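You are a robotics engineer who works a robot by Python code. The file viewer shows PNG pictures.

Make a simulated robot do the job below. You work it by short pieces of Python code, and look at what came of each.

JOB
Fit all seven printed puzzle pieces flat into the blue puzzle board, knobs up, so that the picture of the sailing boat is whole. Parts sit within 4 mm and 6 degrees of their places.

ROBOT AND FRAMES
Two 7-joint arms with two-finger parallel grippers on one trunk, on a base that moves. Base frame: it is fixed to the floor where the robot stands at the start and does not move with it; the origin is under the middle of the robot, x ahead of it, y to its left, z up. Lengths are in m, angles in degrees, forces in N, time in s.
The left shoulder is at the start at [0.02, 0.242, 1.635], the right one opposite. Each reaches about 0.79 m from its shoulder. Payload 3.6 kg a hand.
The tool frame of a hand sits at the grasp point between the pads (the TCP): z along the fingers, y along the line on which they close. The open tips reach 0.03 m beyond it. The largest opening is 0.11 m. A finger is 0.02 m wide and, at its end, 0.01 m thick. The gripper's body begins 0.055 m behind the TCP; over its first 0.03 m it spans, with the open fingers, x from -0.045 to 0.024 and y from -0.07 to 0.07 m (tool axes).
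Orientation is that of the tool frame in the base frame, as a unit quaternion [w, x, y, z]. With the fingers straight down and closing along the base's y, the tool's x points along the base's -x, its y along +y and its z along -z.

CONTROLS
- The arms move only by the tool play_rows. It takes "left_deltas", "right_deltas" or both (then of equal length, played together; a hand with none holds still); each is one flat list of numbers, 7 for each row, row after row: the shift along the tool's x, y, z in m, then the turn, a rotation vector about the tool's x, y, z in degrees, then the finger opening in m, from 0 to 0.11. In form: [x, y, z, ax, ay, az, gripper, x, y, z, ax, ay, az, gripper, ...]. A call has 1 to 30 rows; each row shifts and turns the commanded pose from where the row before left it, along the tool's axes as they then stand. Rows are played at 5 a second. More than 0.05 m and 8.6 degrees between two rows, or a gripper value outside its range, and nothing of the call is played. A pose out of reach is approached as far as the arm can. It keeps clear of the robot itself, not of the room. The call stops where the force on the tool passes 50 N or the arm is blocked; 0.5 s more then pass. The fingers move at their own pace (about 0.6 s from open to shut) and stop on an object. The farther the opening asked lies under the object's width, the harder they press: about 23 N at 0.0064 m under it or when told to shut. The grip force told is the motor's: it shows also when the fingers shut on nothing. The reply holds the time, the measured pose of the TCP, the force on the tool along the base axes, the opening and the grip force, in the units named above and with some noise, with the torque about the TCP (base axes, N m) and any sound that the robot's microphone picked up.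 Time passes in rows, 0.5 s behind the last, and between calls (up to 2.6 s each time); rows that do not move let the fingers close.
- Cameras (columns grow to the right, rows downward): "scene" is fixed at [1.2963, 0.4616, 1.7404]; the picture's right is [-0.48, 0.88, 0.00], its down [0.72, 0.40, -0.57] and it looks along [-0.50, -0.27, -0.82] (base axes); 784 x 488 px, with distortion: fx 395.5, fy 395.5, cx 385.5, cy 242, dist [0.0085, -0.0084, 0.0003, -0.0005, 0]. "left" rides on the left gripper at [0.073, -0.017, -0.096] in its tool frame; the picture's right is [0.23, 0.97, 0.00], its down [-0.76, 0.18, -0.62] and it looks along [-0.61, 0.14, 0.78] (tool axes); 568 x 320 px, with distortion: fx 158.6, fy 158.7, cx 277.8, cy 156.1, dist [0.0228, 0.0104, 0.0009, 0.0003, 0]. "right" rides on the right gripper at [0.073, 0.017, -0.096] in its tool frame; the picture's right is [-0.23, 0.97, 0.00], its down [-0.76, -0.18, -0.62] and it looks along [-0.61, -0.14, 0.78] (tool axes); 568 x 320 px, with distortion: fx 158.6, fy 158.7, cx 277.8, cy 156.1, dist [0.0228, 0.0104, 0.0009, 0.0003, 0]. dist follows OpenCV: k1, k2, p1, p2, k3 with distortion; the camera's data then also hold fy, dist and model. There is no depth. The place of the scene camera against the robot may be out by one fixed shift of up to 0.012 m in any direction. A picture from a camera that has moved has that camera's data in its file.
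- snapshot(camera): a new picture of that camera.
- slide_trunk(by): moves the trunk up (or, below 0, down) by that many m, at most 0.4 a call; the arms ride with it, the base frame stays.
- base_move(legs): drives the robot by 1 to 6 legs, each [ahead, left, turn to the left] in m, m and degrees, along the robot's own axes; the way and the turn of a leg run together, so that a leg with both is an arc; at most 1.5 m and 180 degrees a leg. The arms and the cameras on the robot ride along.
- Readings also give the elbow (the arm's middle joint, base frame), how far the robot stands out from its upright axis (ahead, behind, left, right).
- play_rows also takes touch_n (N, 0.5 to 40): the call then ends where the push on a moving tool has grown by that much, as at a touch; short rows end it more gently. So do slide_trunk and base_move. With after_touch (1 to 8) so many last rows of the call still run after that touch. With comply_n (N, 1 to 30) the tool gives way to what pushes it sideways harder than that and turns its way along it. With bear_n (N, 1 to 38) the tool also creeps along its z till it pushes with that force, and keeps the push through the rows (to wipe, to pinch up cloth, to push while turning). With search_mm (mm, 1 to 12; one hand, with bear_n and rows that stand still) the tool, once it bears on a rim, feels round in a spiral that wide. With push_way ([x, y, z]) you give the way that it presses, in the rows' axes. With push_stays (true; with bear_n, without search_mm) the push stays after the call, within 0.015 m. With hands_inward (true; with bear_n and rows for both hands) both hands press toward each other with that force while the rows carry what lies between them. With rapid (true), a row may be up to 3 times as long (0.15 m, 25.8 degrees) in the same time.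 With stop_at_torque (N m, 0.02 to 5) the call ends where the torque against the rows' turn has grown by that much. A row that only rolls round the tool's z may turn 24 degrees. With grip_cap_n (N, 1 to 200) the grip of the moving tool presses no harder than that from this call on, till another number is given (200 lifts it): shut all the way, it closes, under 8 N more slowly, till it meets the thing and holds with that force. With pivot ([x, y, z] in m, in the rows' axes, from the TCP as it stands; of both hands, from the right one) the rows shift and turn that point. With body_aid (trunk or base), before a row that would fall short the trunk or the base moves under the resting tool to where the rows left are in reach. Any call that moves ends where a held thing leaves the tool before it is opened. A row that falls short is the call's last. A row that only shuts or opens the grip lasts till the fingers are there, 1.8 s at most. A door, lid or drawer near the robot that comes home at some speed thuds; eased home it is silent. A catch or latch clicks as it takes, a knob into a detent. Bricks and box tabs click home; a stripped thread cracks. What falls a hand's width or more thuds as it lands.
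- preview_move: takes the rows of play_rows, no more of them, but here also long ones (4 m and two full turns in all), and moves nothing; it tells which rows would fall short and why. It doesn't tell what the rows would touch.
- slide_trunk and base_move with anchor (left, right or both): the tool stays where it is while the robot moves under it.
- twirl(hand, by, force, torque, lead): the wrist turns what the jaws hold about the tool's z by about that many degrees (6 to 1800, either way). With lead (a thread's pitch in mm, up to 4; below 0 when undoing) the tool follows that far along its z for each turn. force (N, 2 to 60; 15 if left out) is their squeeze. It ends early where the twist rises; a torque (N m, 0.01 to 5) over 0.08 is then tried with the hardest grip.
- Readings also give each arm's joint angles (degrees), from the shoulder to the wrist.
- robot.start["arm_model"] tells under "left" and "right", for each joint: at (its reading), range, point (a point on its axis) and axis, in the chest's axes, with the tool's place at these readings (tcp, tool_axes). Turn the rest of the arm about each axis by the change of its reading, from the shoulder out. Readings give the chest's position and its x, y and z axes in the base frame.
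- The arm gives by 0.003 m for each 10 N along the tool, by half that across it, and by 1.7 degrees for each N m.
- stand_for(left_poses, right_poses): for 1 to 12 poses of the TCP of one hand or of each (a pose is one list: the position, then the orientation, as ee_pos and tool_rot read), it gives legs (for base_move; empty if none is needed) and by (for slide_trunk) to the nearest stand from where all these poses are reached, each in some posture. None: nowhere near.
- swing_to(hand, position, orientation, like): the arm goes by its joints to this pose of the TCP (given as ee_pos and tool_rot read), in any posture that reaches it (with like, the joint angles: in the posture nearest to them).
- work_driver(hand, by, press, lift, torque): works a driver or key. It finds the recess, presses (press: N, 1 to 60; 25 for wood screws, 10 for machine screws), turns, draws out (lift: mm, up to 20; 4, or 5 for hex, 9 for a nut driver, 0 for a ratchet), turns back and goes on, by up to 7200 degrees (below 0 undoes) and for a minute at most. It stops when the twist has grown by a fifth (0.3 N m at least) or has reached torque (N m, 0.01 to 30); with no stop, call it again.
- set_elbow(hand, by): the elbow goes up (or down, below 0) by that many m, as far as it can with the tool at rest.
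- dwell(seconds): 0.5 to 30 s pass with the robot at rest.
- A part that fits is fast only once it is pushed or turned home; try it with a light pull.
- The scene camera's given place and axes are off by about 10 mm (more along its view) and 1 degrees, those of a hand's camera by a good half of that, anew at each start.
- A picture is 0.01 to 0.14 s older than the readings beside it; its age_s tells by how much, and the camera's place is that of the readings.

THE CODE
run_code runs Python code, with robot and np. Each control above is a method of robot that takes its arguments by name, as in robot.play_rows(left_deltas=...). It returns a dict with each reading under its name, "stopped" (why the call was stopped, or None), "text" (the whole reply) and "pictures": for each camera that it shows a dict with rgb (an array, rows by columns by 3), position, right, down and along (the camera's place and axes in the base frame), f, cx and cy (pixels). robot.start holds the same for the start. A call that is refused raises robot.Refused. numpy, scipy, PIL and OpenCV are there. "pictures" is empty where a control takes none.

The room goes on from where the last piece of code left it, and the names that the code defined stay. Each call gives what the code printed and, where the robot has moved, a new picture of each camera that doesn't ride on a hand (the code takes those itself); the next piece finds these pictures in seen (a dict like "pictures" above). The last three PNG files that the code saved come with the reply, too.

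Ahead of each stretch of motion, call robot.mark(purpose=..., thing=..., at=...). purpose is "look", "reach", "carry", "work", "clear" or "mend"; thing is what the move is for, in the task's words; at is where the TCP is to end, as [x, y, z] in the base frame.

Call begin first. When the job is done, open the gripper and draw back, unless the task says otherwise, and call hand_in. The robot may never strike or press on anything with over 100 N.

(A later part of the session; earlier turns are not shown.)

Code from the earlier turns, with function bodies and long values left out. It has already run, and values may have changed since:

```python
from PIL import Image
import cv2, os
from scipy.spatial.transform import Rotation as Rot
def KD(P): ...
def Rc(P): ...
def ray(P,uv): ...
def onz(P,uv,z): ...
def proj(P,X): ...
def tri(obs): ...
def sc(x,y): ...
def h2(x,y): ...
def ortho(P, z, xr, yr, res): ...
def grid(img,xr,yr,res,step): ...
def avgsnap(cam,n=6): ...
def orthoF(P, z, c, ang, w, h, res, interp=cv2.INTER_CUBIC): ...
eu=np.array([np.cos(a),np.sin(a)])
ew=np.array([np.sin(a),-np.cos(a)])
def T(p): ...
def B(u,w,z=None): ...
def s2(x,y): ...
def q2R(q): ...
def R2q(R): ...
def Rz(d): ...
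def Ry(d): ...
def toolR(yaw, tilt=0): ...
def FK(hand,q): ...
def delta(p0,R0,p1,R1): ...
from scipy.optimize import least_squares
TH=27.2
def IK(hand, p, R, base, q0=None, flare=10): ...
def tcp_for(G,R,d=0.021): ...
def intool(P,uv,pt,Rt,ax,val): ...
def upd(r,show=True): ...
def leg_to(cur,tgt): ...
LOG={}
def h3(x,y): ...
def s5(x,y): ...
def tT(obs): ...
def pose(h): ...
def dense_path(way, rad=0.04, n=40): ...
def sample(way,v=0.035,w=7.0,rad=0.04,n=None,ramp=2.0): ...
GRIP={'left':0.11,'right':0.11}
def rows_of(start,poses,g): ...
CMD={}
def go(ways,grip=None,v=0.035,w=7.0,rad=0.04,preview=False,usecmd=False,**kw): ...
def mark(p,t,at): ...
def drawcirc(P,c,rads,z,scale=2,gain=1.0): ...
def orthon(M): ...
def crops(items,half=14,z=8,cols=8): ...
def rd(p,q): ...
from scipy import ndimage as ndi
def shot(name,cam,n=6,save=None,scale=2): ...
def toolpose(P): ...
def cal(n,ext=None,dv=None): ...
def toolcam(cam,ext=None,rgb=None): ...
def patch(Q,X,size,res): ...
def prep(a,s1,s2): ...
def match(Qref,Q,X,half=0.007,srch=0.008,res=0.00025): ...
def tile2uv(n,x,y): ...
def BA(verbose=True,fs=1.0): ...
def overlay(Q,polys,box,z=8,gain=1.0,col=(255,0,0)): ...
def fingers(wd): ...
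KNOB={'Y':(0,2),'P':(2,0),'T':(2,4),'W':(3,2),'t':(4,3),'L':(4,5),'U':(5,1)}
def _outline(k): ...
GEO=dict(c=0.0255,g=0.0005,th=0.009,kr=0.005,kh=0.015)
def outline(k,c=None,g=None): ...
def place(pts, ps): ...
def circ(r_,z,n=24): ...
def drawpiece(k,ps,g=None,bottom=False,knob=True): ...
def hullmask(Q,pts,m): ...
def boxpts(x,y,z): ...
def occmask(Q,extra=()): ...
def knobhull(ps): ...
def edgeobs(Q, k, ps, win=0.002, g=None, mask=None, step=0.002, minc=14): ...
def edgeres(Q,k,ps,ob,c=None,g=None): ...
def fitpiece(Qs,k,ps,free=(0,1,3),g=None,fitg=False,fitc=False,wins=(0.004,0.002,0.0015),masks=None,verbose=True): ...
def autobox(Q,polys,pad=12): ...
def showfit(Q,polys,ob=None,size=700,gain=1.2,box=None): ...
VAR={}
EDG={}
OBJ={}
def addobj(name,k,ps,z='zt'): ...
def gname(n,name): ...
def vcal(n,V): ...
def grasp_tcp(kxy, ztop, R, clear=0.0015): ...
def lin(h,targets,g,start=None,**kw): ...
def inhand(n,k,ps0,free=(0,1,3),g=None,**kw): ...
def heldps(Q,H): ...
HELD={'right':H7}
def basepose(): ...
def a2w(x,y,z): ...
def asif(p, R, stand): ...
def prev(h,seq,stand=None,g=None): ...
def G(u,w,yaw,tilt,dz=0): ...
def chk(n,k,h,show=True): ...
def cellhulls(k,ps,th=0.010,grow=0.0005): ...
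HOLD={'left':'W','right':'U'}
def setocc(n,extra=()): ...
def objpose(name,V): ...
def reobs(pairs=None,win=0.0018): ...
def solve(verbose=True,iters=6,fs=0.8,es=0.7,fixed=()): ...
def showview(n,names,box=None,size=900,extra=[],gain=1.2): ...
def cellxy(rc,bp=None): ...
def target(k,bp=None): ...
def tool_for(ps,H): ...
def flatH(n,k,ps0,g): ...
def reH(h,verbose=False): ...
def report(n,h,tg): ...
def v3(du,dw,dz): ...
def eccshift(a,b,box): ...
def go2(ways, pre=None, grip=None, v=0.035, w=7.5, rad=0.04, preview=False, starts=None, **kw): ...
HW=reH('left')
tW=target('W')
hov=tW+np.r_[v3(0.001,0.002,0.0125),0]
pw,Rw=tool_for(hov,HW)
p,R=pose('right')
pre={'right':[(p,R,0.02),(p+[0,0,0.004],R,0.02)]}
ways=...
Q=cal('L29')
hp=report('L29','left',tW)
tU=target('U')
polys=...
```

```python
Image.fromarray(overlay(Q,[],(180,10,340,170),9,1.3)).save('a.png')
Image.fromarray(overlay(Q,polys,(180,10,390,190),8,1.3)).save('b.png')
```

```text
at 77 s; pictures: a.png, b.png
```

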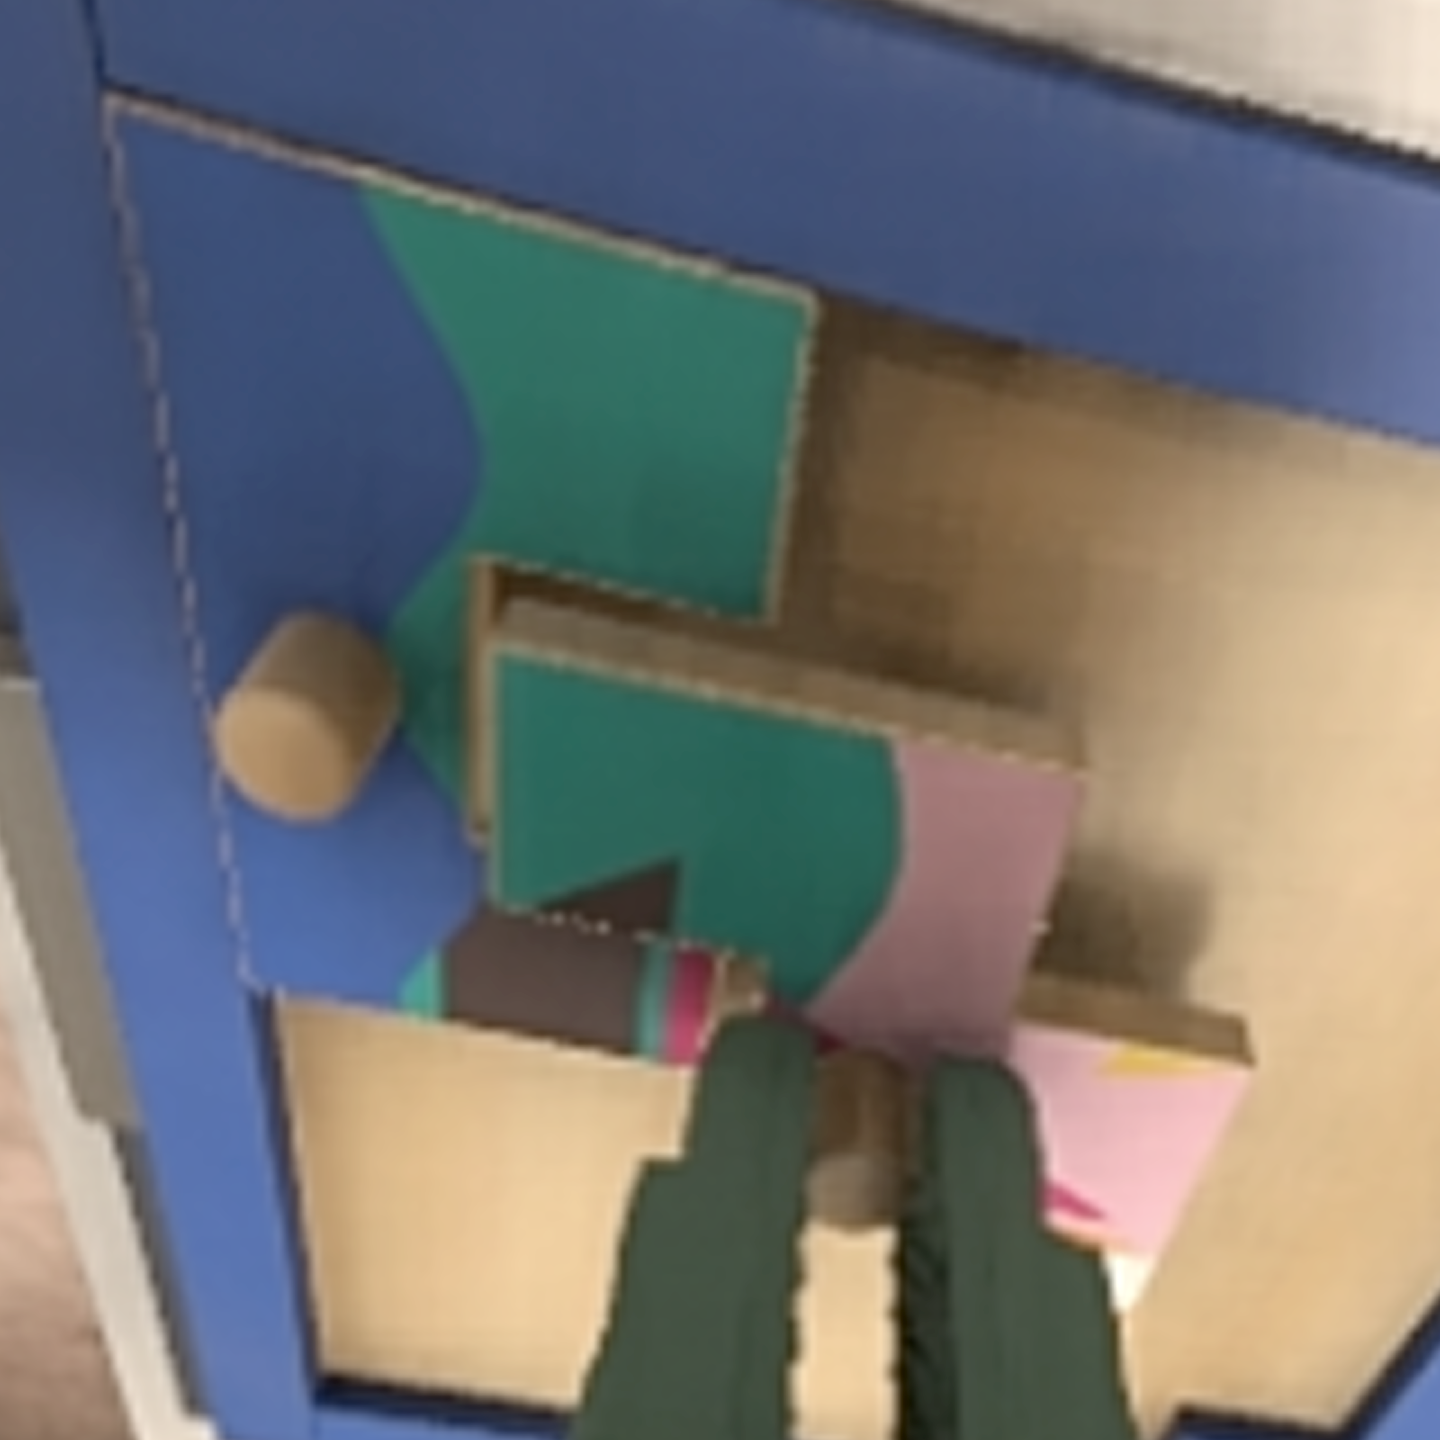

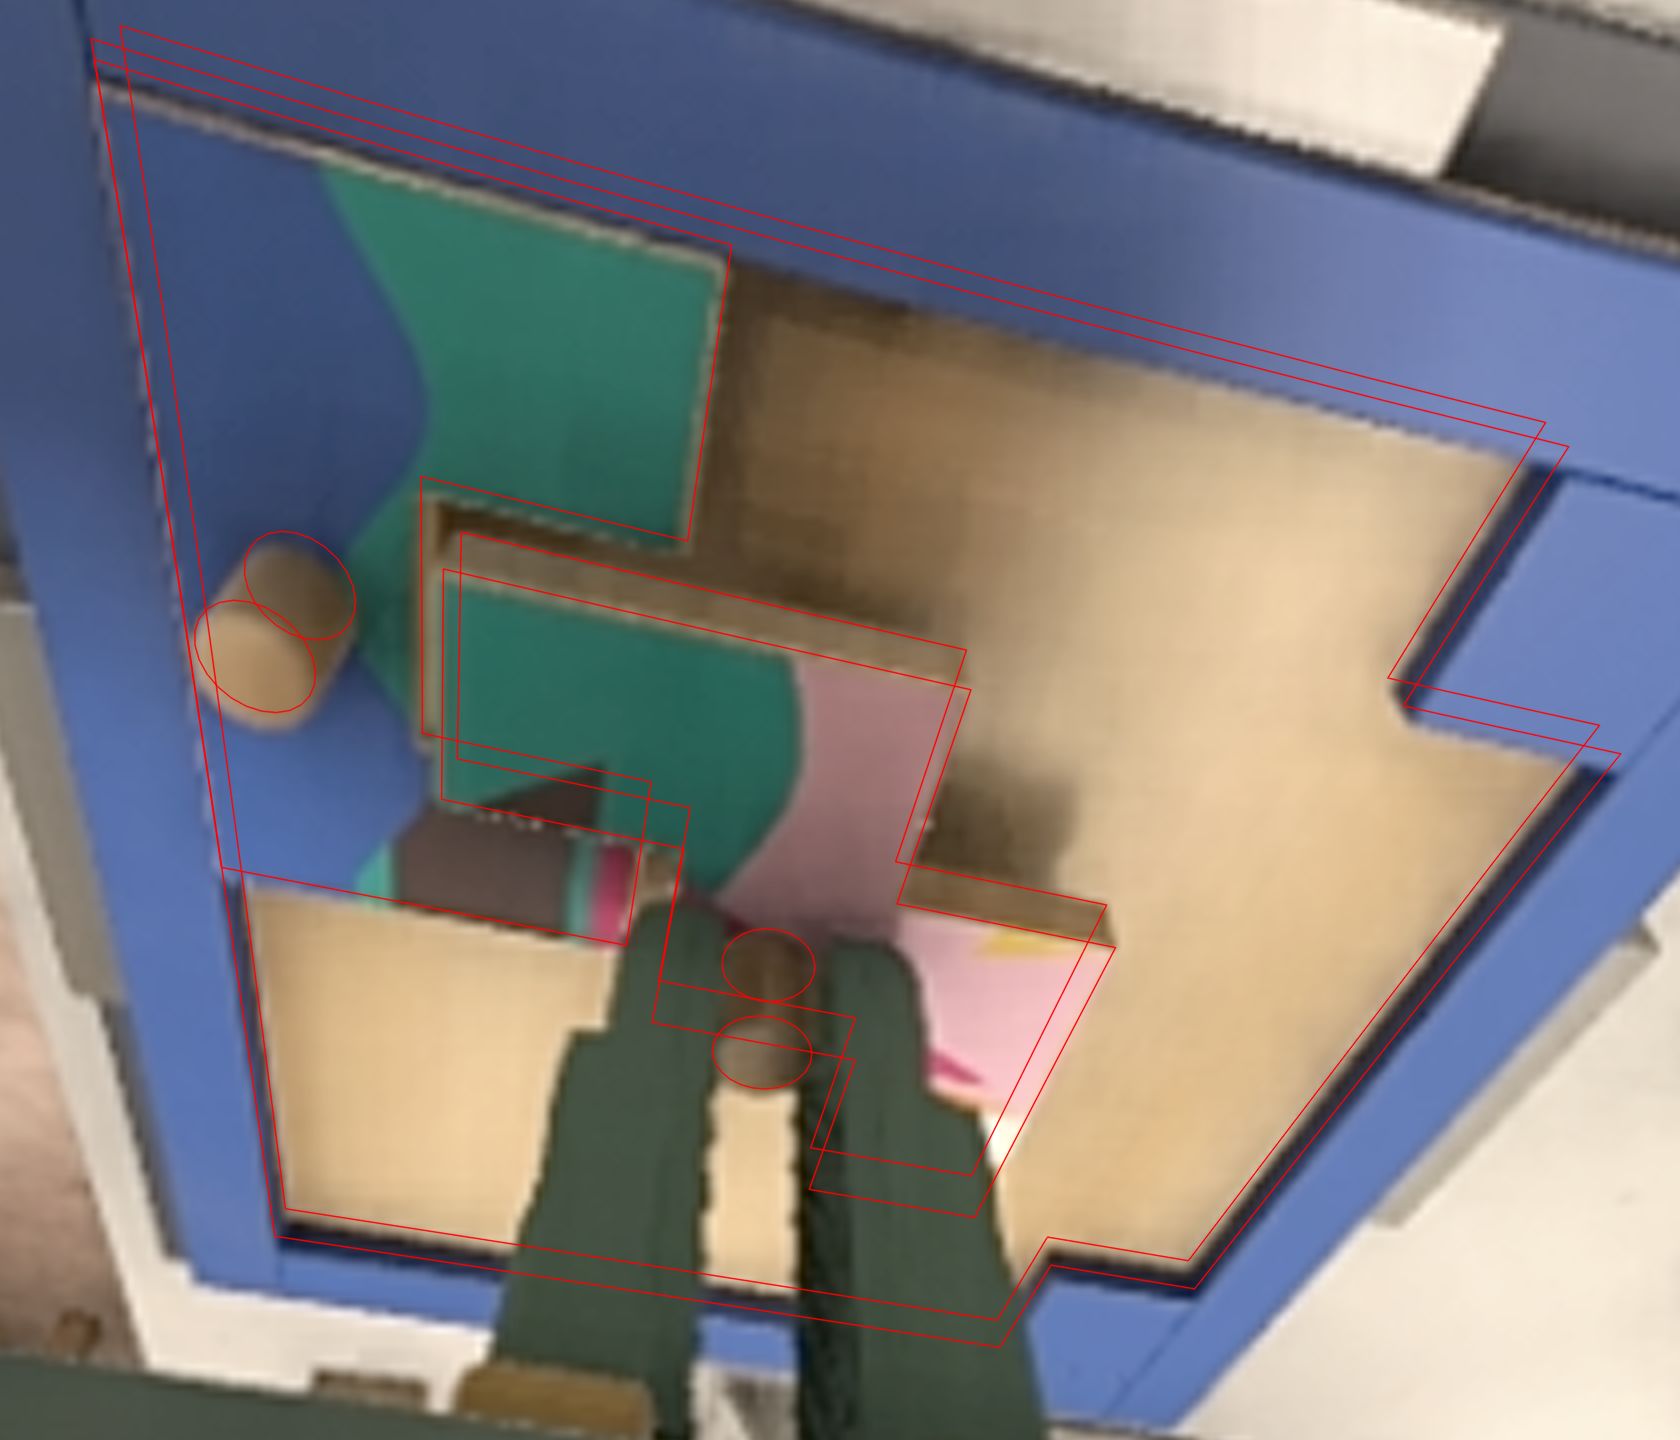

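```python
def linrgb(a): a=a/255.; return np.where(a<0.04045,a/12.92,((a+0.055)/1.055)**2.4)
WOOD=linrgb(np.array([185.,155,112]));WOOD/=np.linalg.norm(WOOD)
GP=0.00115
def profiles(Q,k,ps,g,mask,step,span=4.0):
    o=outline(k,g=g); img=Q.setdefault('lin',linrgb(Q['rgb'].astype(np.float64))); offs=np.arange(-span,span+.01,0.1)
    for i in range(len(o)):
        a,b=o[i],o[(i+1)%len(o)];L=np.linalg.norm(b-a);d=(b-a)/L;n=np.array([d[1],-d[0]])
        for s in np.linspace(0.004,L-0.004,int((L-0.008)/step)+1):
            X=place([a+d*s,a+d*(s+.001),a+d*s+n*.001],ps);u=proj(Q,X)
            if u.min()<6 or u[0,0]>img.shape[1]-7 or u[0,1]>img.shape[0]-7: continue
            e=u[1]-u[0];le=np.linalg.norm(e);e/=le;m=np.array([e[1],-e[0]]);sc_=m@(u[2]-u[0])
            if sc_<0: m=-m
            if abs(sc_)<0.3: continue
            uv=u[0]+np.linspace(-1.2,1.2,5)[:,None,None]*max(1,le)*e+offs[None,:,None]*m
            c=np.round(uv[2,15:-25]).astype(int)
            if mask[c[:,1],c[:,0]].any(): continue
            pr=np.stack([ndi.map_coordinates(img[...,ch],[uv[...,1].ravel(),uv[...,0].ravel()],order=1).reshape(5,-1).mean(0) for ch in range(3)],1)
            nw=X[2]-X[0]; side=(Q['position']-X[0])@nw>0
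            yield i,s/L,u[0],m,offs,pr,side
def printobs(Q,k,ps,mask,win=1.5,step=0.002):
    out=[]
    for i,t,u0,m,offs,pr,side in profiles(Q,k,ps,GP,mask,step,span=win+2.6):
        a=pr[(offs>-win-1.6)&(offs<-win-0.4)].mean(0); ap=a-(a@WOOD)*WOOD
        if np.linalg.norm(ap)<0.13*np.linalg.norm(a) or np.linalg.norm(ap)<0.006: continue
        al=pr@ap/(ap@ap); ins=(offs>-win-1.6)&(offs<-win-0.4)
        if np.ptp(al[ins])>0.25: continue
        sel=np.where((offs>=-win-0.4)&(offs<=win+1.2))[0]; fl=al[sel].min()
        if fl>0.45: continue
        lev=(1+np.clip(fl,0,1)*0.6)/2; j=sel[np.argmax(al[sel]<lev)]
        x=offs[j-1]+0.1*(al[j-1]-lev)/(al[j-1]-al[j]+1e-9)
        if abs(x)>win or al[j-8]-al[j+5]<0.3: continue
        out.append((i,t,*(u0+m*x),1,side))
    return np.array(out).reshape(-1,6)
def boardobs(Q,ps,which,mask,win=1.5,step=0.003):
    # 'occ': frame top against the floor behind it; 'top': frame top against its dark inner wall; 'foot': wall against floor
    out=[]
    for i,t,u0,m,offs,pr,side in profiles(Q,'B',ps,0.0,mask,step,span=win+2.6):
        wall=not side
        if (which=='occ')==wall: continue
        ins=pr[(offs>-win-1.2)&(offs<-win-0.2)].mean(0);outs=pr[(offs>win+0.2)&(offs<win+1.2)].mean(0)
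        if which=='occ':
            if outs[2]<2*outs[0] or ins[0]<ins[2]*1.3: continue
            f=pr[:,2]-pr[:,0]*ins[2]/ins[0]; f=f/(outs[2]-outs[0]*ins[2]/ins[0])
        elif which=='foot':
            if ins[0]<ins[2]*1.3 or outs[0]>0.3*ins[0] or outs[2]<outs[0]: continue
            f=(pr[:,0]-ins[0])/(outs[0]-ins[0])
        else:
            lo=pr[(offs>-win-1.2)&(offs<0),2].min()
            if outs[2]<2*outs[0] or lo>0.4*outs[2]: continue
            f=(pr[:,2]-lo)/(outs[2]-lo)
        sel=np.where(abs(offs)<=win+.2)[0][::-1]
        if f[sel[0]]<0.5 or f[sel].min()>0.5: continue
        j=sel[np.argmax(f[sel]<0.5)]; x=offs[j]+0.1*(0.5-f[j])/(f[j+1]-f[j]+1e-9)
        out.append((i,t,*(u0+m*x),1,0))
    return np.array(out).reshape(-1,6)
def mkmask(Q,hulls,dil=3):
    m=np.zeros(Q['rgb'].shape[:2],np.uint8)
    for e in hulls: hullmask(Q,e,m)
    return cv2.dilate(m,np.ones((dil,dil),np.uint8))
def fitprint(Q,k,ps,mask,free=(0,1,3),wins=(3,2,1.3,1.3),fitg=False,prior=None):
    ps=np.array(ps,float);free=list(free);g=GP;p0=ps.copy()
    for win in wins:
        ob=printobs(Q,k,ps,mask,win)
        if len(ob)<8: return ps,ob,g,None
        def res(x):
            p=ps.copy();p[free]=x[:-1]
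            r=edgeres(Q,k,p,ob,GEO['c'],x[-1] if fitg else GP)
            return np.r_[r,(x[-1]-GP)*100,(p-p0)[free]*np.array([30 if f<3 else 0.03 for f in free])]
        s=least_squares(res,np.r_[ps[free],g],loss='cauchy',f_scale=0.2 if win<2 else 0.6,x_scale=[1 if f>2 else .001 for f in free]+[.001])
        ps[free]=s.x[:-1];g=s.x[-1]
    sd=np.sqrt(np.diag(np.linalg.inv(s.jac.T@s.jac)))*0.3
    return ps,ob,g,(np.median(np.abs(s.fun[:len(ob)])),sd)
def pr(k,o): ps,ob,g,q=o; print(k,T(ps[:3]),'rel %.2f'%((ps[3]-TH)%360-180),ps[4:].round(2),'g %.2f'%(g*1000),'n',len(ob),'mad %.3f'%q[0],'sd',np.round(q[1]*[1000 if v<0.01 else 1 for v in q[1]],2))
tiles=[]
for n in('L19','L20','L21','L22','L24','L29'):
    Qn=cal(n); p0=heldps(Qn,HW) if n not in('L19','L20') else np.r_[objpose('W0',VAR),0,0]
    o=fitprint(Qn,'W',p0,occmask(Qn,[knobhull(p0)]),free=(0,1,2,3),fitg=True); pr(n,o); print('   in tool',Qn['R'].T@(o[0][:3]-Qn['p']))
    tiles.append(showfit(Qn,drawpiece('W',o[0],g=o[2]),o[1],560))
Image.fromarray(np.vstack([np.hstack(tiles[:3]),np.hstack(tiles[3:])])).save('a.png')
```

```text
L19 [0.0869 0.2598 0.8278] rel -173.84 [0. 0.] g 1.02 n 66 mad 0.065 sd [0.21 0.24 0.56 0.15 0.09]
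   in tool [ 0.0093 -0.0006  0.0632]
L20 [0.0863 0.259  0.827 ] rel -173.98 [0. 0.] g 1.64 n 43 mad 0.087 sd [0.33 0.39 0.7  0.23 0.17]
   in tool [0.0023 0.0018 0.0331]
L21 [0.0857 0.2593 0.8276] rel -173.78 [0. 0.] g 1.68 n 45 mad 0.045 sd [0.3  0.31 0.56 0.18 0.16]
   in tool [0.0023 0.0007 0.0339]
L22 [0.0867 0.2597 0.8679] rel -173.76 [ 0.23 -0.38] g 1.76 n 36 mad 0.058 sd [0.31 0.39 0.73 0.26 0.16]
   in tool [0.0024 0.0008 0.0339]
L24 [0.8856 0.106  0.9762] rel -0.65 [-0.06  0.6 ] g 1.55 n 38 mad 0.122 sd [0.58 0.47 0.95 0.29 0.25]
   in tool [ 0.0037 -0.0004  0.0286]
L29 [0.7086 0.1044 0.8506] rel -0.13 [-0.2 -0. ] g 0.91 n 52 mad 0.081 sd [0.34 0.25 0.57 0.25 0.15]
   in tool [ 0.0016 -0.0003  0.0339]
at 77 s; pictures: a.png
```

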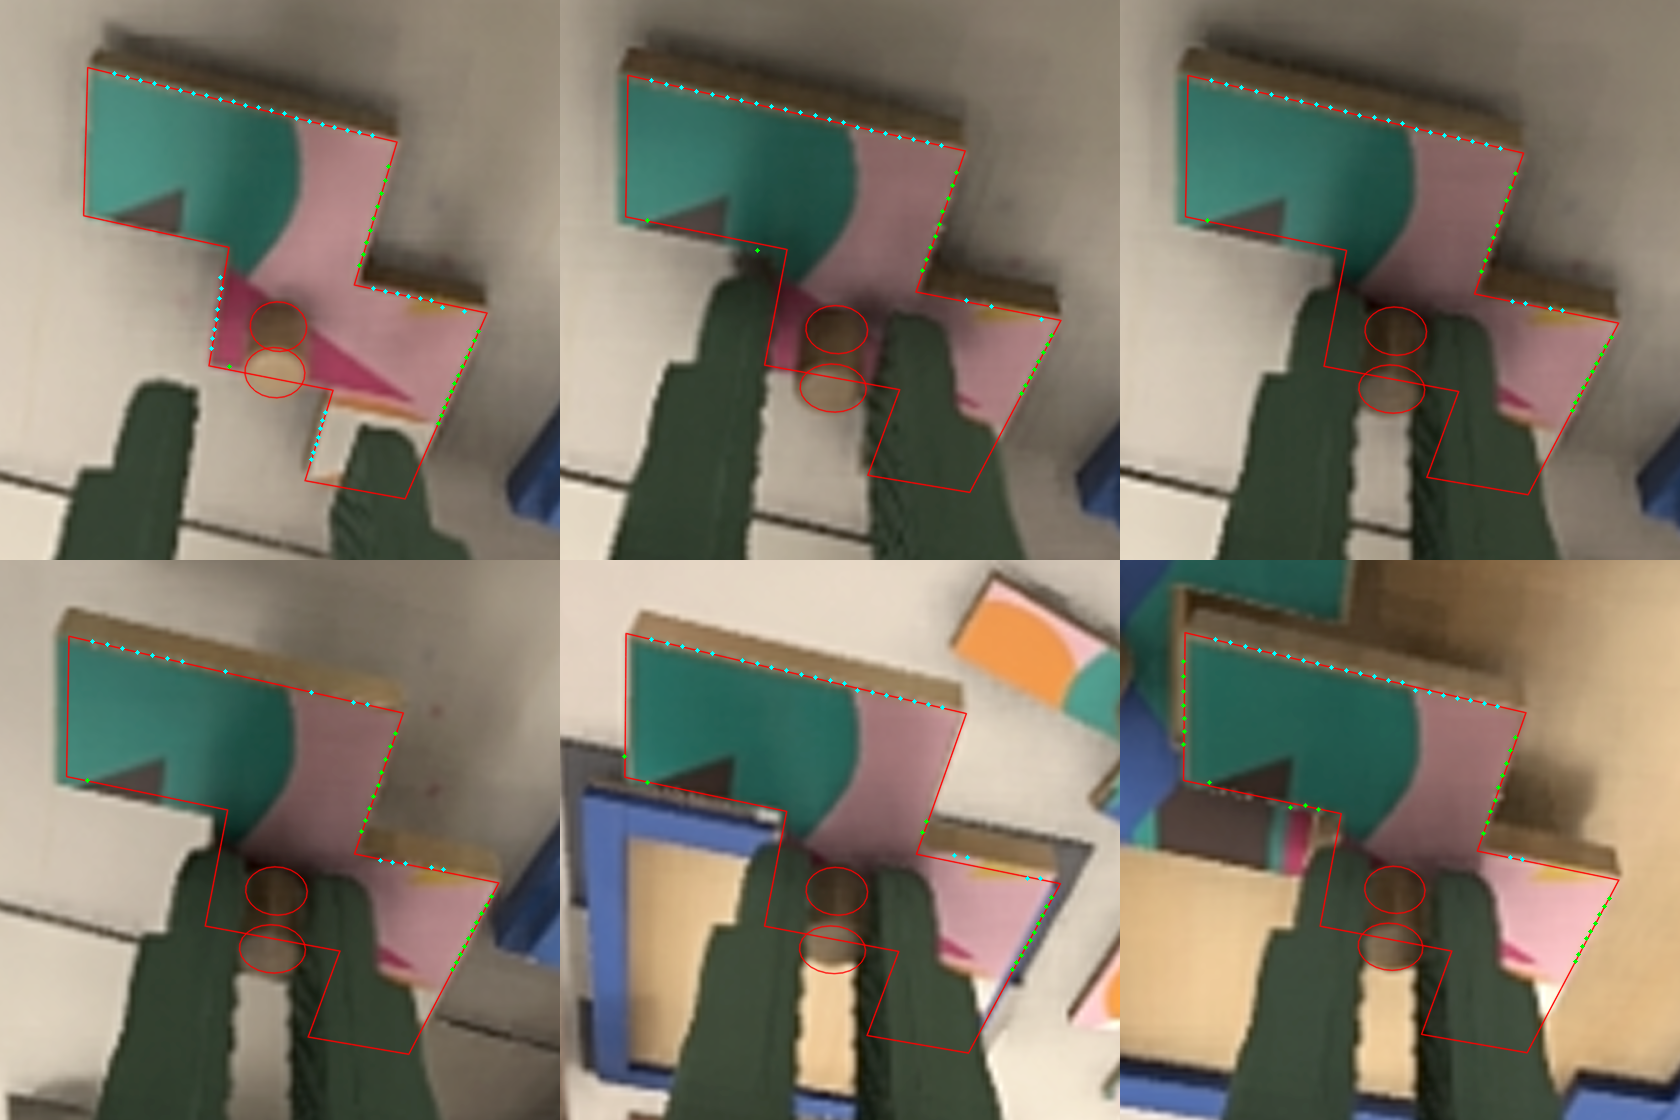

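```python
GP=0.001
def printobs(Q,k,ps,mask,win=1.5,step=0.002):
    out=[]
    for i,t,u0,m,offs,pr_,side in profiles(Q,k,ps,GP,mask,step,span=win+2.6):
        ins=(offs>-win-1.6)&(offs<-win-0.4); a=pr_[ins].mean(0); ap=a-(a@WOOD)*WOOD; x=None
        sel=np.where((offs>=-win-0.4)&(offs<=win+1.2))[0]
        if np.linalg.norm(ap)>0.13*np.linalg.norm(a) and np.linalg.norm(ap)>0.006:
            al=pr_@ap/(ap@ap); fl=al[sel].min()
            if np.ptp(al[ins])<0.25 and fl<0.45:
                lev=(1+np.clip(fl,0,1)*0.6)/2; j=sel[np.argmax(al[sel]<lev)]
                x=offs[j-1]+0.1*(al[j-1]-lev)/(al[j-1]-al[j]+1e-9); typ=0
                if abs(x)>win or al[j-8]-al[j+5]<0.3: x=None
        if x is None and not side:
            gm=pr_**(1/2.2); a=gm[ins].mean(0); b=gm[(offs>win+.6)&(offs<win+1.6)].mean(0); d=a-b
            if np.linalg.norm(d)>0.16:
                al=(gm-b)@d/(d@d)
                if np.ptp(al[ins])<0.2 and np.ptp(al[(offs>win+.6)&(offs<win+1.6)])<0.2 and al[sel].min()>-0.2 and al[sel].max()<1.25:
                    j=sel[np.argmax(al[sel]<0.5)]; x=offs[j-1]+0.1*(al[j-1]-.5)/(al[j-1]-al[j]+1e-9)-0.2; typ=1
                    if abs(x)>win: x=None
        if x is not None: out.append((i,t,*(u0+m*x),1,typ))
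    return np.array(out).reshape(-1,6)
def fitboard(Q,bp,dep,mask,maskF,fitg=False,fitdep=False,g=0.0,wins=(5,3,1.8,1.5)):
    bp=np.array(bp,float);d0=dep;g0=g
    for win in wins:
        pf=bp-[0,0,dep,0]
        oo=boardobs(Q,bp,'occ',maskF,win);of=boardobs(Q,pf,'foot',maskF,win);ot=boardobs(Q,bp,'top',mask,min(win,2))
        if win>2: ot=ot[:0]
        def res(x):
            p=x[:4];f=p-[0,0,x[4],0]
            return np.r_[np.concatenate([edgeres(Q,'B',q,o,GEO['c'],x[5]) for q,o in((p,oo),(f,of),(p,ot)) if len(o)]),(x[4]-d0)*(100 if fitdep and win<2 else 1e5),(x[5]-g0)*(100 if fitg and win<2 else 1e5),(x[:3]-bp[:3])*20]
        s=least_squares(res,np.r_[bp,dep,g],loss='cauchy',f_scale=0.2 if win<2 else 0.6,x_scale=[.001,.001,.001,1,.001,.001])
        bp=s.x[:4];dep=s.x[4];g=s.x[5]
    sd=np.sqrt(np.diag(np.linalg.inv(s.jac.T@s.jac)))*0.3
    print('board',T(bp[:3]),'rel %.2f depth %.2f g %.2f'%((bp[3]-TH)%360-180,dep*1000,g*1000),'n',len(oo),len(of),len(ot),'mad %.3f'%np.median(np.abs(s.fun[:-5])),'sd',(sd*[1e3,1e3,1e3,1,1e3,1e3]).round(2))
    return bp,dep,g,np.vstack([oo,of,ot])
def inboard(k,ps,bp):
    d=Rz(-bp[3])[:2,:2]@(ps[:2]-cellxy(KNOB[k],bp))
    return np.array([-d[0]*1000,d[1]*1000,(ps[2]-bp[2])*1000,(ps[3]-bp[3]+180)%360-180])  # mm along u, along w, above the frame; degrees
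Q=cal('L29'); hp=heldps(Q,HW)
oW=fitprint(Q,'W',hp,occmask(Q,[knobhull(hp)]),free=(0,1,2,3));pr('W',oW);hp=oW[0]
base=occmask(Q)|mkmask(Q,cellhulls('W',hp,0.008))
tU=target('U')+np.r_[v3(-0.001,0,0),0]
oU=fitprint(Q,'U',tU,base|mkmask(Q,[knobhull(tU)]),free=(0,1,2,3),wins=(4,3,2,1.3,1.3));pr('U',oU)
mU=base|mkmask(Q,cellhulls('U',oU[0],0.008,0))
b0=objpose('Bt',VAR)+np.r_[v3(-0.002,0,0),0]
for fg in(False,True):
    bp,dep,g,ob=fitboard(Q,b0,0.006,mU,mU,fitg=fg,fitdep=True)
    print('U',inboard('U',oU[0],bp).round(2),'W',inboard('W',hp,bp).round(2))
polys=drawpiece('B',bp,g=g)+drawpiece('B',bp-[0,0,dep,0],g=g)+drawpiece('U',oU[0],g=GP)+drawpiece('W',hp,g=GP)
Image.fromarray(showfit(Q,polys,np.vstack([ob,oU[1],oW[1]]),1500,1.3,(185,0,390,195))).save('a.png')
```

```text
W [0.7089 0.1043 0.851 ] rel -0.18 [-0.2 -0. ] g 1.00 n 52 mad 0.097 sd [0.13 0.15 0.31 0.3  3.  ]
U [0.7331 0.0497 0.836 ] rel 0.59 [] g 1.00 n 44 mad 0.047 sd [0.09 0.17 0.23 0.26 3.  ]
board [0.6944 0.1151 0.8363] rel 0.24 depth 8.19 g -0.00 n 28 74 77 mad 0.056 sd [0.05 0.05 0.09 0.06 0.11 0.  ]
U [ 0.01 -0.25 -0.3   0.36] W [ 1.57  2.24 14.67 -0.42]
board [0.6939 0.1152 0.8359] rel 0.18 depth 8.28 g -0.19 n 29 62 77 mad 0.059 sd [0.37 0.29 0.55 0.06 0.13 0.32]
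U [ 0.43 -0.36  0.13  0.41] W [ 2.05  2.15 15.1  -0.37]
at 77 s; pictures: a.png
```

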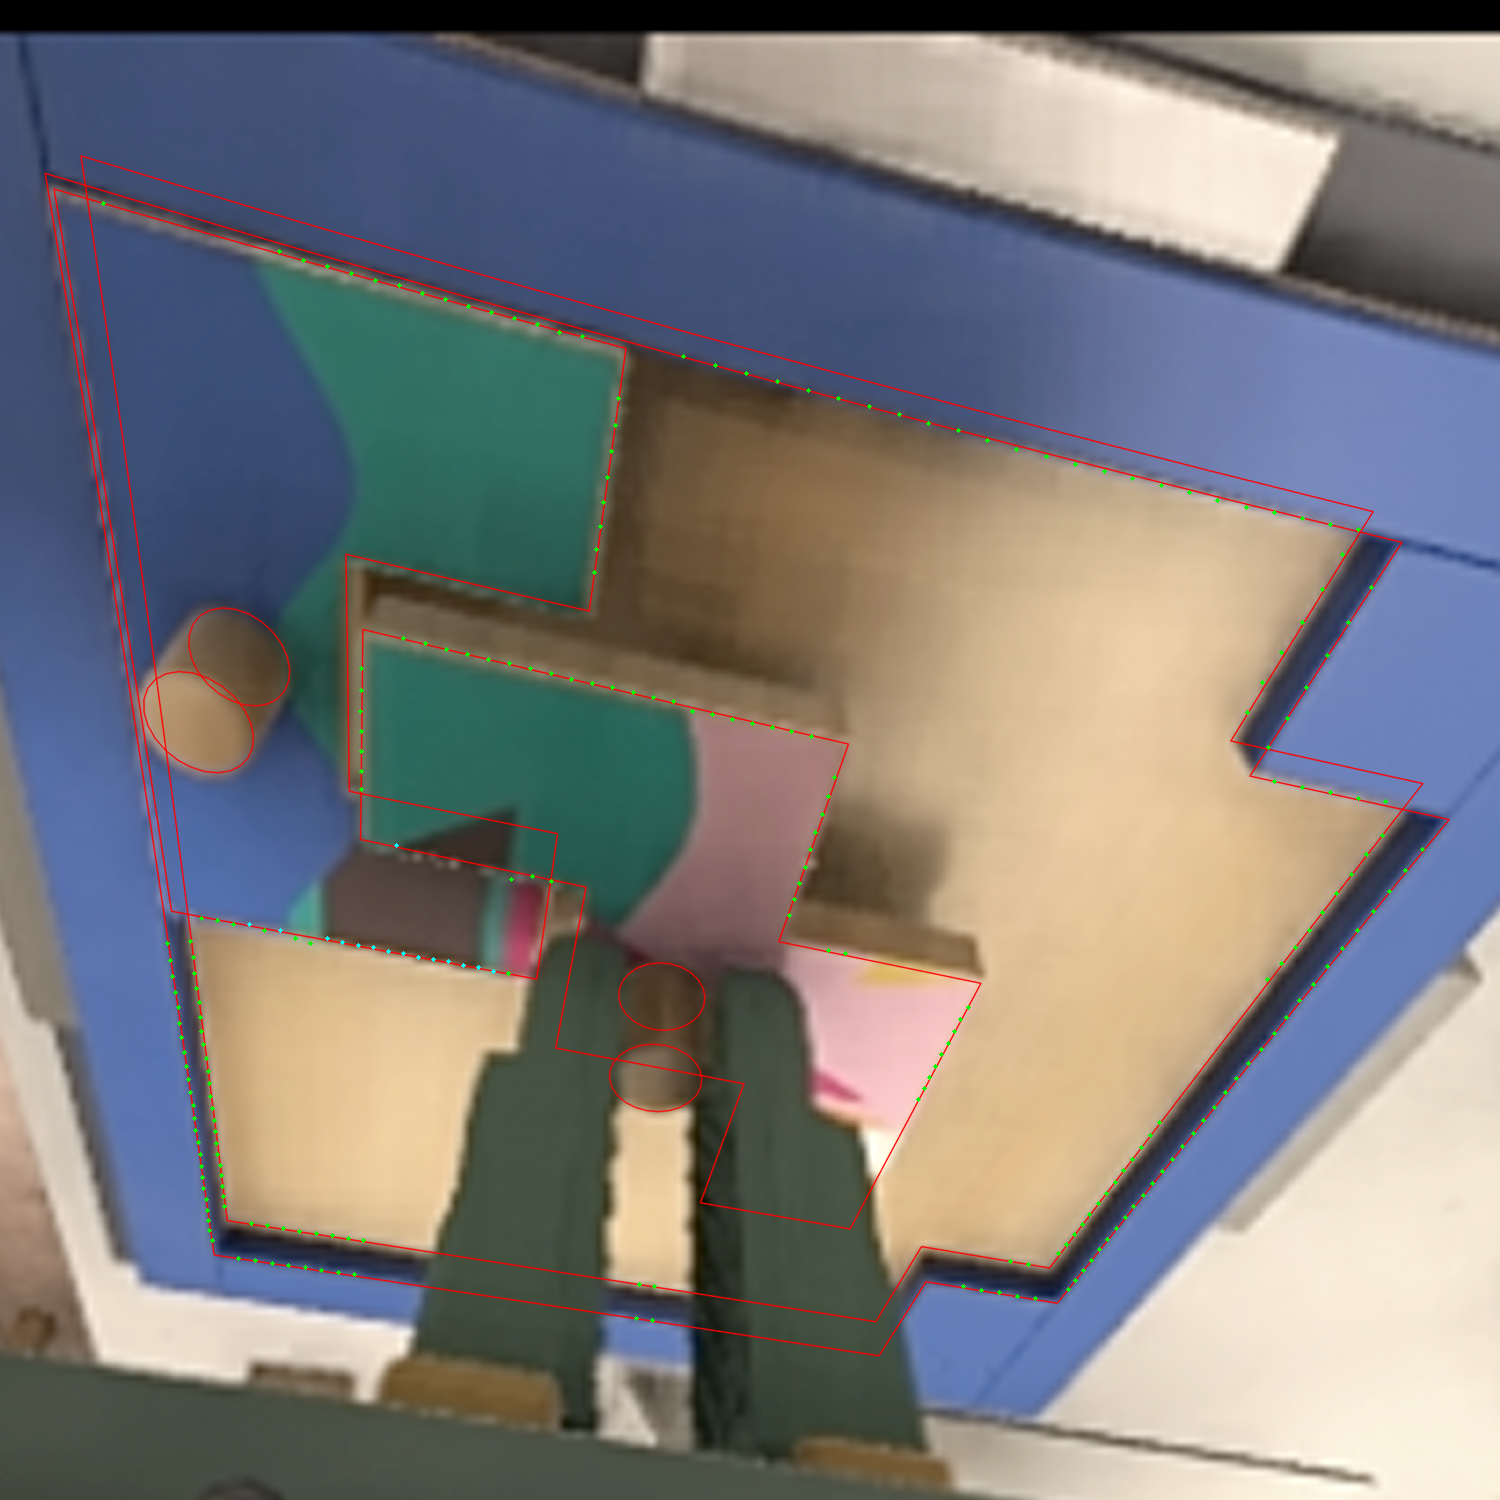

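```python
PL={'U':np.array([0.15,-0.3,0,0.35])}   # placed pieces: offsets in the board
BP={'bp':bp.copy()}; BP['bp'][2]=0.8363
def fromboard(k,o,bp):
    xy=cellxy(KNOB[k],bp)+Rz(bp[3])[:2,:2]@np.array([-o[0],o[1]])/1000
    return np.r_[xy,bp[2]+o[2]/1000,bp[3]+o[3]]
def survey(n,k=None,png='a.png',freez=True,refit=True,size=1300,box=None):
    Q=cal(n);h=Q['cam'];base=occmask(Q);obs=[];polys=[];out={}
    if k:
        hp=heldps(Q,HELD[h]); o=fitprint(Q,k,hp,occmask(Q,[knobhull(hp)]),free=(0,1,3),wins=(3,2,1.3,1.3)); hp2=o[0]
        oz=fitprint(Q,k,hp2,occmask(Q,[knobhull(hp2)]),free=(0,1,2,3),wins=(1.3,1.3))
        print('held',k,'shift in hand',((hp2-hp)[:2]@np.c_[eu,ew]*1000).round(2),'turn %.2f'%(hp2[3]-hp[3]),'n',len(o[1]),'mad %.2f'%o[3][0],'| free z: dz %.2f'%((oz[0]-hp2)[2]*1000),'lean',hp[4:].round(2))
        hp=hp2; obs.append(o[1]);polys+=drawpiece(k,hp,g=GP); base=base|mkmask(Q,cellhulls(k,hp,0.008,-0.0003),1); out['hp']=hp
    bp=BP['bp'].copy()
    for it in range(2):
        kn=mkmask(Q,[knobhull(fromboard(j,PL[j],bp)) for j in PL]) if PL else 0
        mF=base|kn|mkmask(Q,[x for j in PL for x in cellhulls(j,fromboard(j,PL[j],bp),0.008,0.001)])
        bp,dep,g,ob=fitboard(Q,bp,0.0082,mF,mF,wins=(5,3,1.8) if it==0 else (1.8,1.5))
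    obs.append(ob);polys+=drawpiece('B',bp,g=0);out['bp']=bp
    for j in PL:
        p0=fromboard(j,PL[j],bp)
        o=fitprint(Q,j,p0,base|kn,wins=(2,1.3,1.3))
        if o[3] is not None:
            out[j]=inboard(j,o[0],bp);print(' ',j,out[j][[0,1,3]].round(2),'n',len(o[1]),'sd',(o[3][1][:3]*[1e3,1e3,1]).round(2),'was',PL[j][[0,1,3]].round(2));obs.append(o[1]);p0=o[0]
        polys+=drawpiece(j,p0,g=GP)
    if k: out['off']=inboard(k,hp,bp);print('HELD',k,'u,w,z,turn',out['off'].round(2))
    if png:
        b=box or autobox(Q,drawpiece('B',bp,g=0),6); b=(max(b[0],60),max(b[1],0),min(b[2],500),min(b[3],215))
        Image.fromarray(showfit(Q,polys,np.vstack(obs),size,1.3,b)).save(png)
    return out
def descend(h,off,aim=(0,0,0),over=0.003,first=0.0045,step=0.0015,touch=2.5,stop=None):
    # off: measured (u,w,z,turn) of the held piece; the correction is spread over the first part of the way down
    p,R=pose(h); k0=p+R@HELD[h][0]; du,dw=(aim[0]-off[0])/1000,(aim[1]-off[1])/1000; da=aim[2]-off[3]; H=off[2]/1000
    end=H+over if stop is None else H-stop
    first=min(max(first,H-0.0105),end)
    nf=max(2,int(np.ceil(first/0.0045)))
    ds=list(np.linspace(0,first,nf+1)[1:])+list(np.arange(first+step,end+1e-6,step));ps=[]
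    for d in ds:
        f=min(1,d/first); M=Rz(da*f); ps.append((k0+v3(du*f,dw*f,-d)+M@(p-k0),M@R))
    return lin(h,ps,0.0,touch_n=touch)
def setH(h,n,hp):
    Q=cal(n);M=Rot.from_rotvec(np.radians([hp[4],hp[5],0])).as_matrix()@Rz(hp[3]); HELD[h]=(Q['R'].T@(hp[:3]-Q['p']),Q['R'].T@M)
setH('left','L29',hp);print(HELD['left'][0])
o=survey('L29','W',png=None)
r=descend('left',o['off'],aim=(0.1,0.3,0.2))
shot('L30','left',n=10)
o=survey('L30','W')
```

```text
[ 0.0019 -0.0004  0.0334]
held W shift in hand [ 0. -0.] turn 0.00 n 52 mad 0.10 | free z: dz 0.01 lean [-0.2 -0. ]
board [0.6944 0.1151 0.8363] rel 0.25 depth 8.20 g -0.00 n 28 73 76 mad 0.057 sd [0.05 0.05 0.07 0.06 0.   0.  ]
board [0.6944 0.1151 0.8363] rel 0.24 depth 8.20 g -0.00 n 28 73 76 mad 0.055 sd [0.05 0.05 0.07 0.06 0.   0.  ]
  U [ 0.08 -0.29  0.3 ] n 55 sd [0.06 0.15 0.25] was [ 0.15 -0.3   0.35]
HELD W u,w,z,turn [ 1.56  2.24 14.67 -0.42]
t 80.1 stopped: stopped in row 10 (left hand): the force on the tool changed by as much as was asked; the commanded pose now lies on the row's line, as far along as the tool got
left T [0.7132 0.1032 0.8696] yaw 179.7 tilt 9.8 F [0.3, 0.1, 0.6] w 0.0105 g 22.7 elbowT [ 0.927 -0.114  1.123] q [14.6, 18.6, -46.7, 86.0, 56.8, -90.4, -22.8]
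right T [ 0.307  -0.0205  0.9887] yaw -75.0 tilt 15.1 F [0.5, -0.5, -1.3] w 0.0197 g 0.1 elbowT [ 0.085 -0.237  1.274] q [-23.1, 66.4, -28.7, 135.4, 43.7, -73.9, 64.7]
base T [ 0.6021 -0.2325] -90.1 chest [0.7257, 0.6761, 1.4119] out [0.39, 0.312, 0.398, 0.598]
["left joints allow a turn about the tool's z of: [160.0, -130.0]", 'stops so far: 1', "stopped in row 10 (left hand): the force on the tool changed by as much as was asked; the commanded pose now lies on the row's line, as far along as the tool got"]
held W shift in hand [-0.18  0.08] turn 0.14 n 48 mad 0.12 | free z: dz -0.51 lean [-0.14  0.01]
board [0.6952 0.1149 0.8362] rel 0.23 depth 8.20 g -0.00 n 28 72 76 mad 0.072 sd [0.05 0.05 0.07 0.06 0.   0.  ]
board [0.6951 0.1149 0.8362] rel 0.21 depth 8.20 g -0.00 n 28 73 77 mad 0.073 sd [0.05 0.05 0.07 0.07 0.   0.  ]
  U [ 0.05 -0.17  0.29] n 54 sd [0.06 0.11 0.19] was [ 0.15 -0.3   0.35]
HELD W u,w,z,turn [0.89 0.69 0.39 0.22]
at 80 s; pictures: scene, a.png
```

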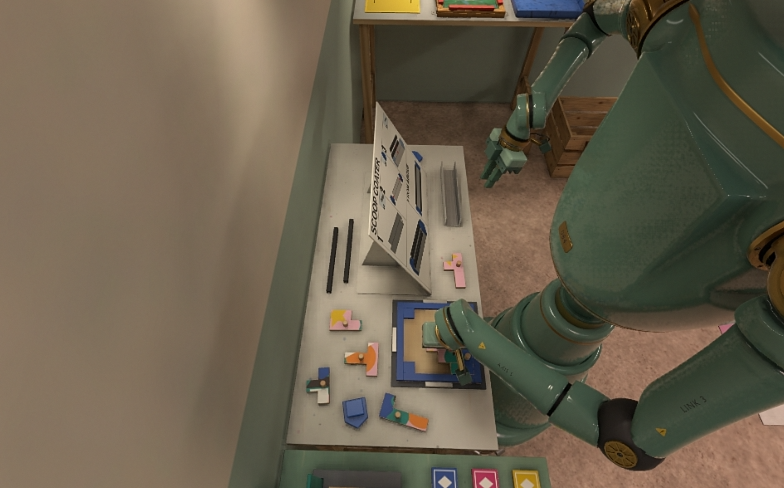

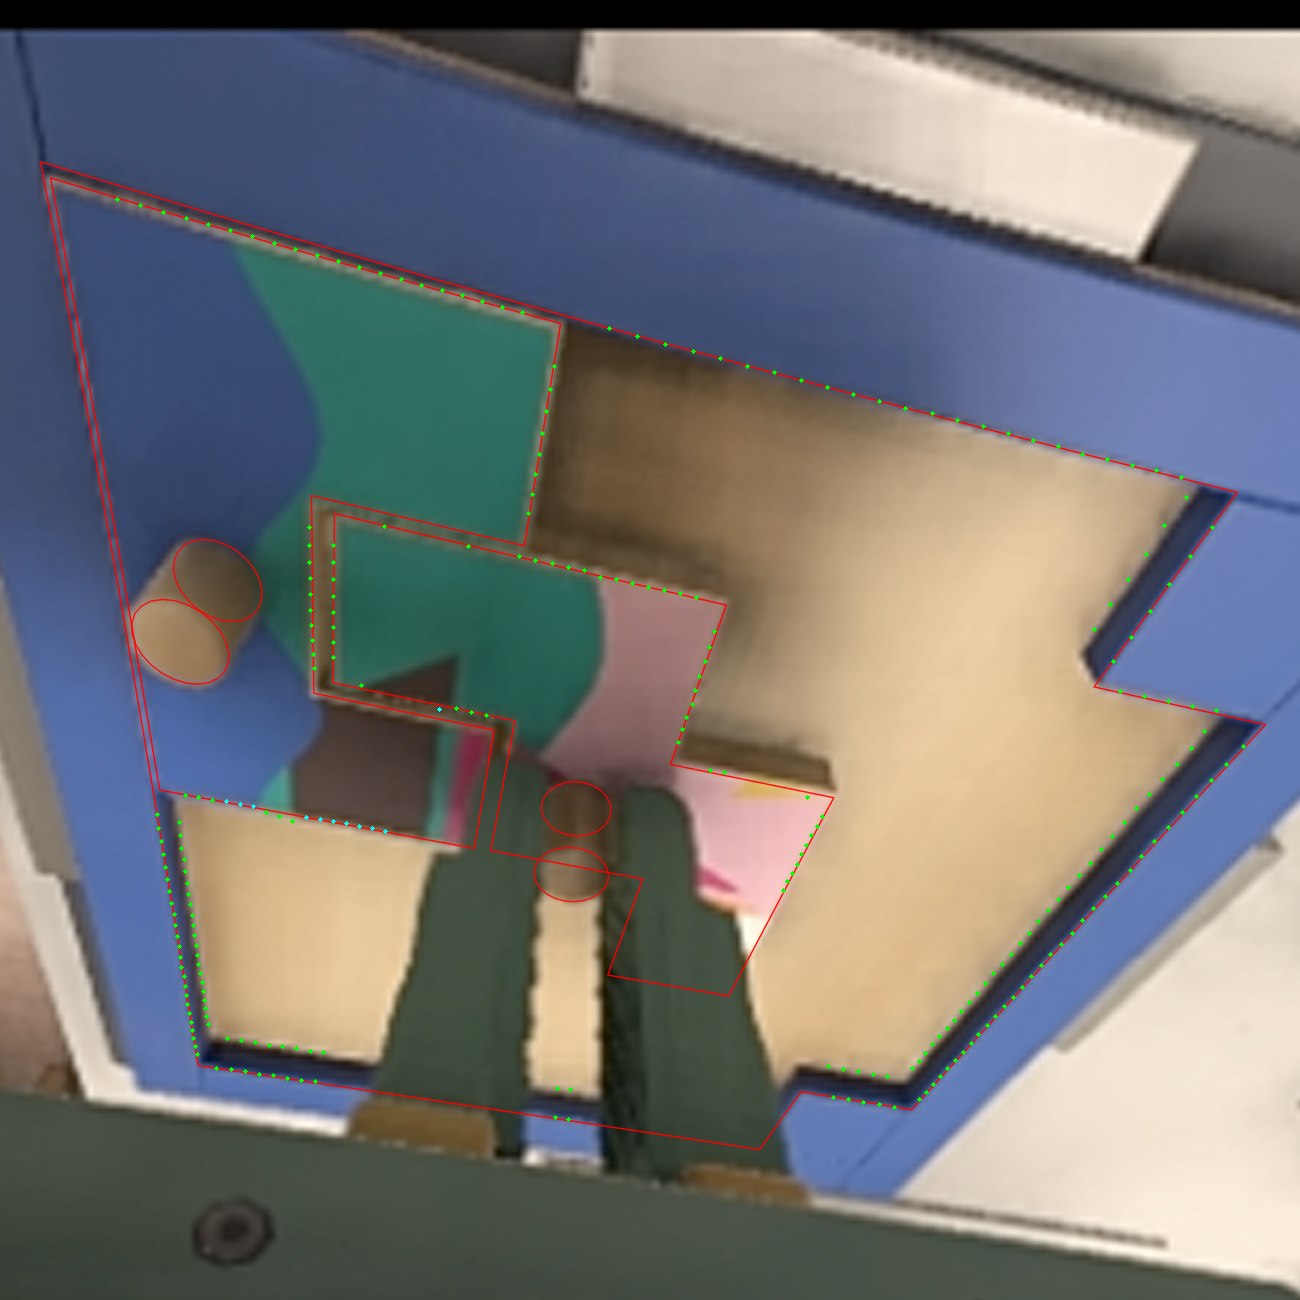

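```python
# the piece now rests on the pocket's floor: that fixes its height in the hand
Q=cal('L30');hp=o['hp'].copy();hp[2]=o['bp'][2]-0.0002
oo=fitprint(Q,'W',hp,occmask(Q,[knobhull(hp)]),wins=(2,1.3,1.3));setH('left','L30',oo[0]);print(HELD['left'][0]);off=inboard('W',oo[0],o['bp']);print(off.round(2))
p,R=pose('left')
mark('work','W-shaped puzzle piece',p)
d=v3(-off[0]/1000-0.0001,-off[1]/1000,0)
r=lin('left',[p+d*f for f in(0.5,1)],0.0)
shot('L31','left',n=10)
o=survey('L31','W')
```

```text
[ 0.0015 -0.0001  0.034 ]
[ 0.6   0.88 -0.2   0.64]
t 80.8 stopped: None
left T [0.7123 0.1019 0.8711] yaw 179.7 tilt 9.8 F [0.7, 0.2, 0.2] w 0.0105 g 22.6 elbowT [ 0.925 -0.114  1.122] q [14.4, 18.6, -46.8, 86.2, 56.6, -90.5, -22.5]
right T [ 0.3071 -0.0204  0.9887] yaw -75.0 tilt 15.1 F [0.2, 1.1, -0.3] w 0.0197 g 0.1 elbowT [ 0.085 -0.237  1.274] q [-23.1, 66.4, -28.7, 135.4, 43.7, -73.9, 64.7]
base T [ 0.6021 -0.2325] -90.1 chest [0.7258, 0.676, 1.4119] out [0.389, 0.312, 0.397, 0.598]
["left joints allow a turn about the tool's z of: [160.0, -120.0]", 'stops so far: 1']
held W shift in hand [ 0.03 -0.01] turn -0.15 n 53 mad 0.06 | free z: dz -0.05 lean [-0.15  0.01]
board [0.6957 0.1152 0.8373] rel 0.30 depth 8.20 g -0.00 n 28 73 76 mad 0.086 sd [0.05 0.05 0.07 0.06 0.   0.  ]
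board [0.6957 0.1152 0.8373] rel 0.29 depth 8.20 g -0.00 n 28 71 76 mad 0.082 sd [0.04 0.05 0.07 0.06 0.   0.  ]
  U [ 0.09 -0.09  0.31] n 38 sd [0.06 0.15 0.22] was [ 0.15 -0.3   0.35]
HELD W u,w,z,turn [-0.5  -0.6  -0.21  0.45]
at 81 s; pictures: scene, a.png
```

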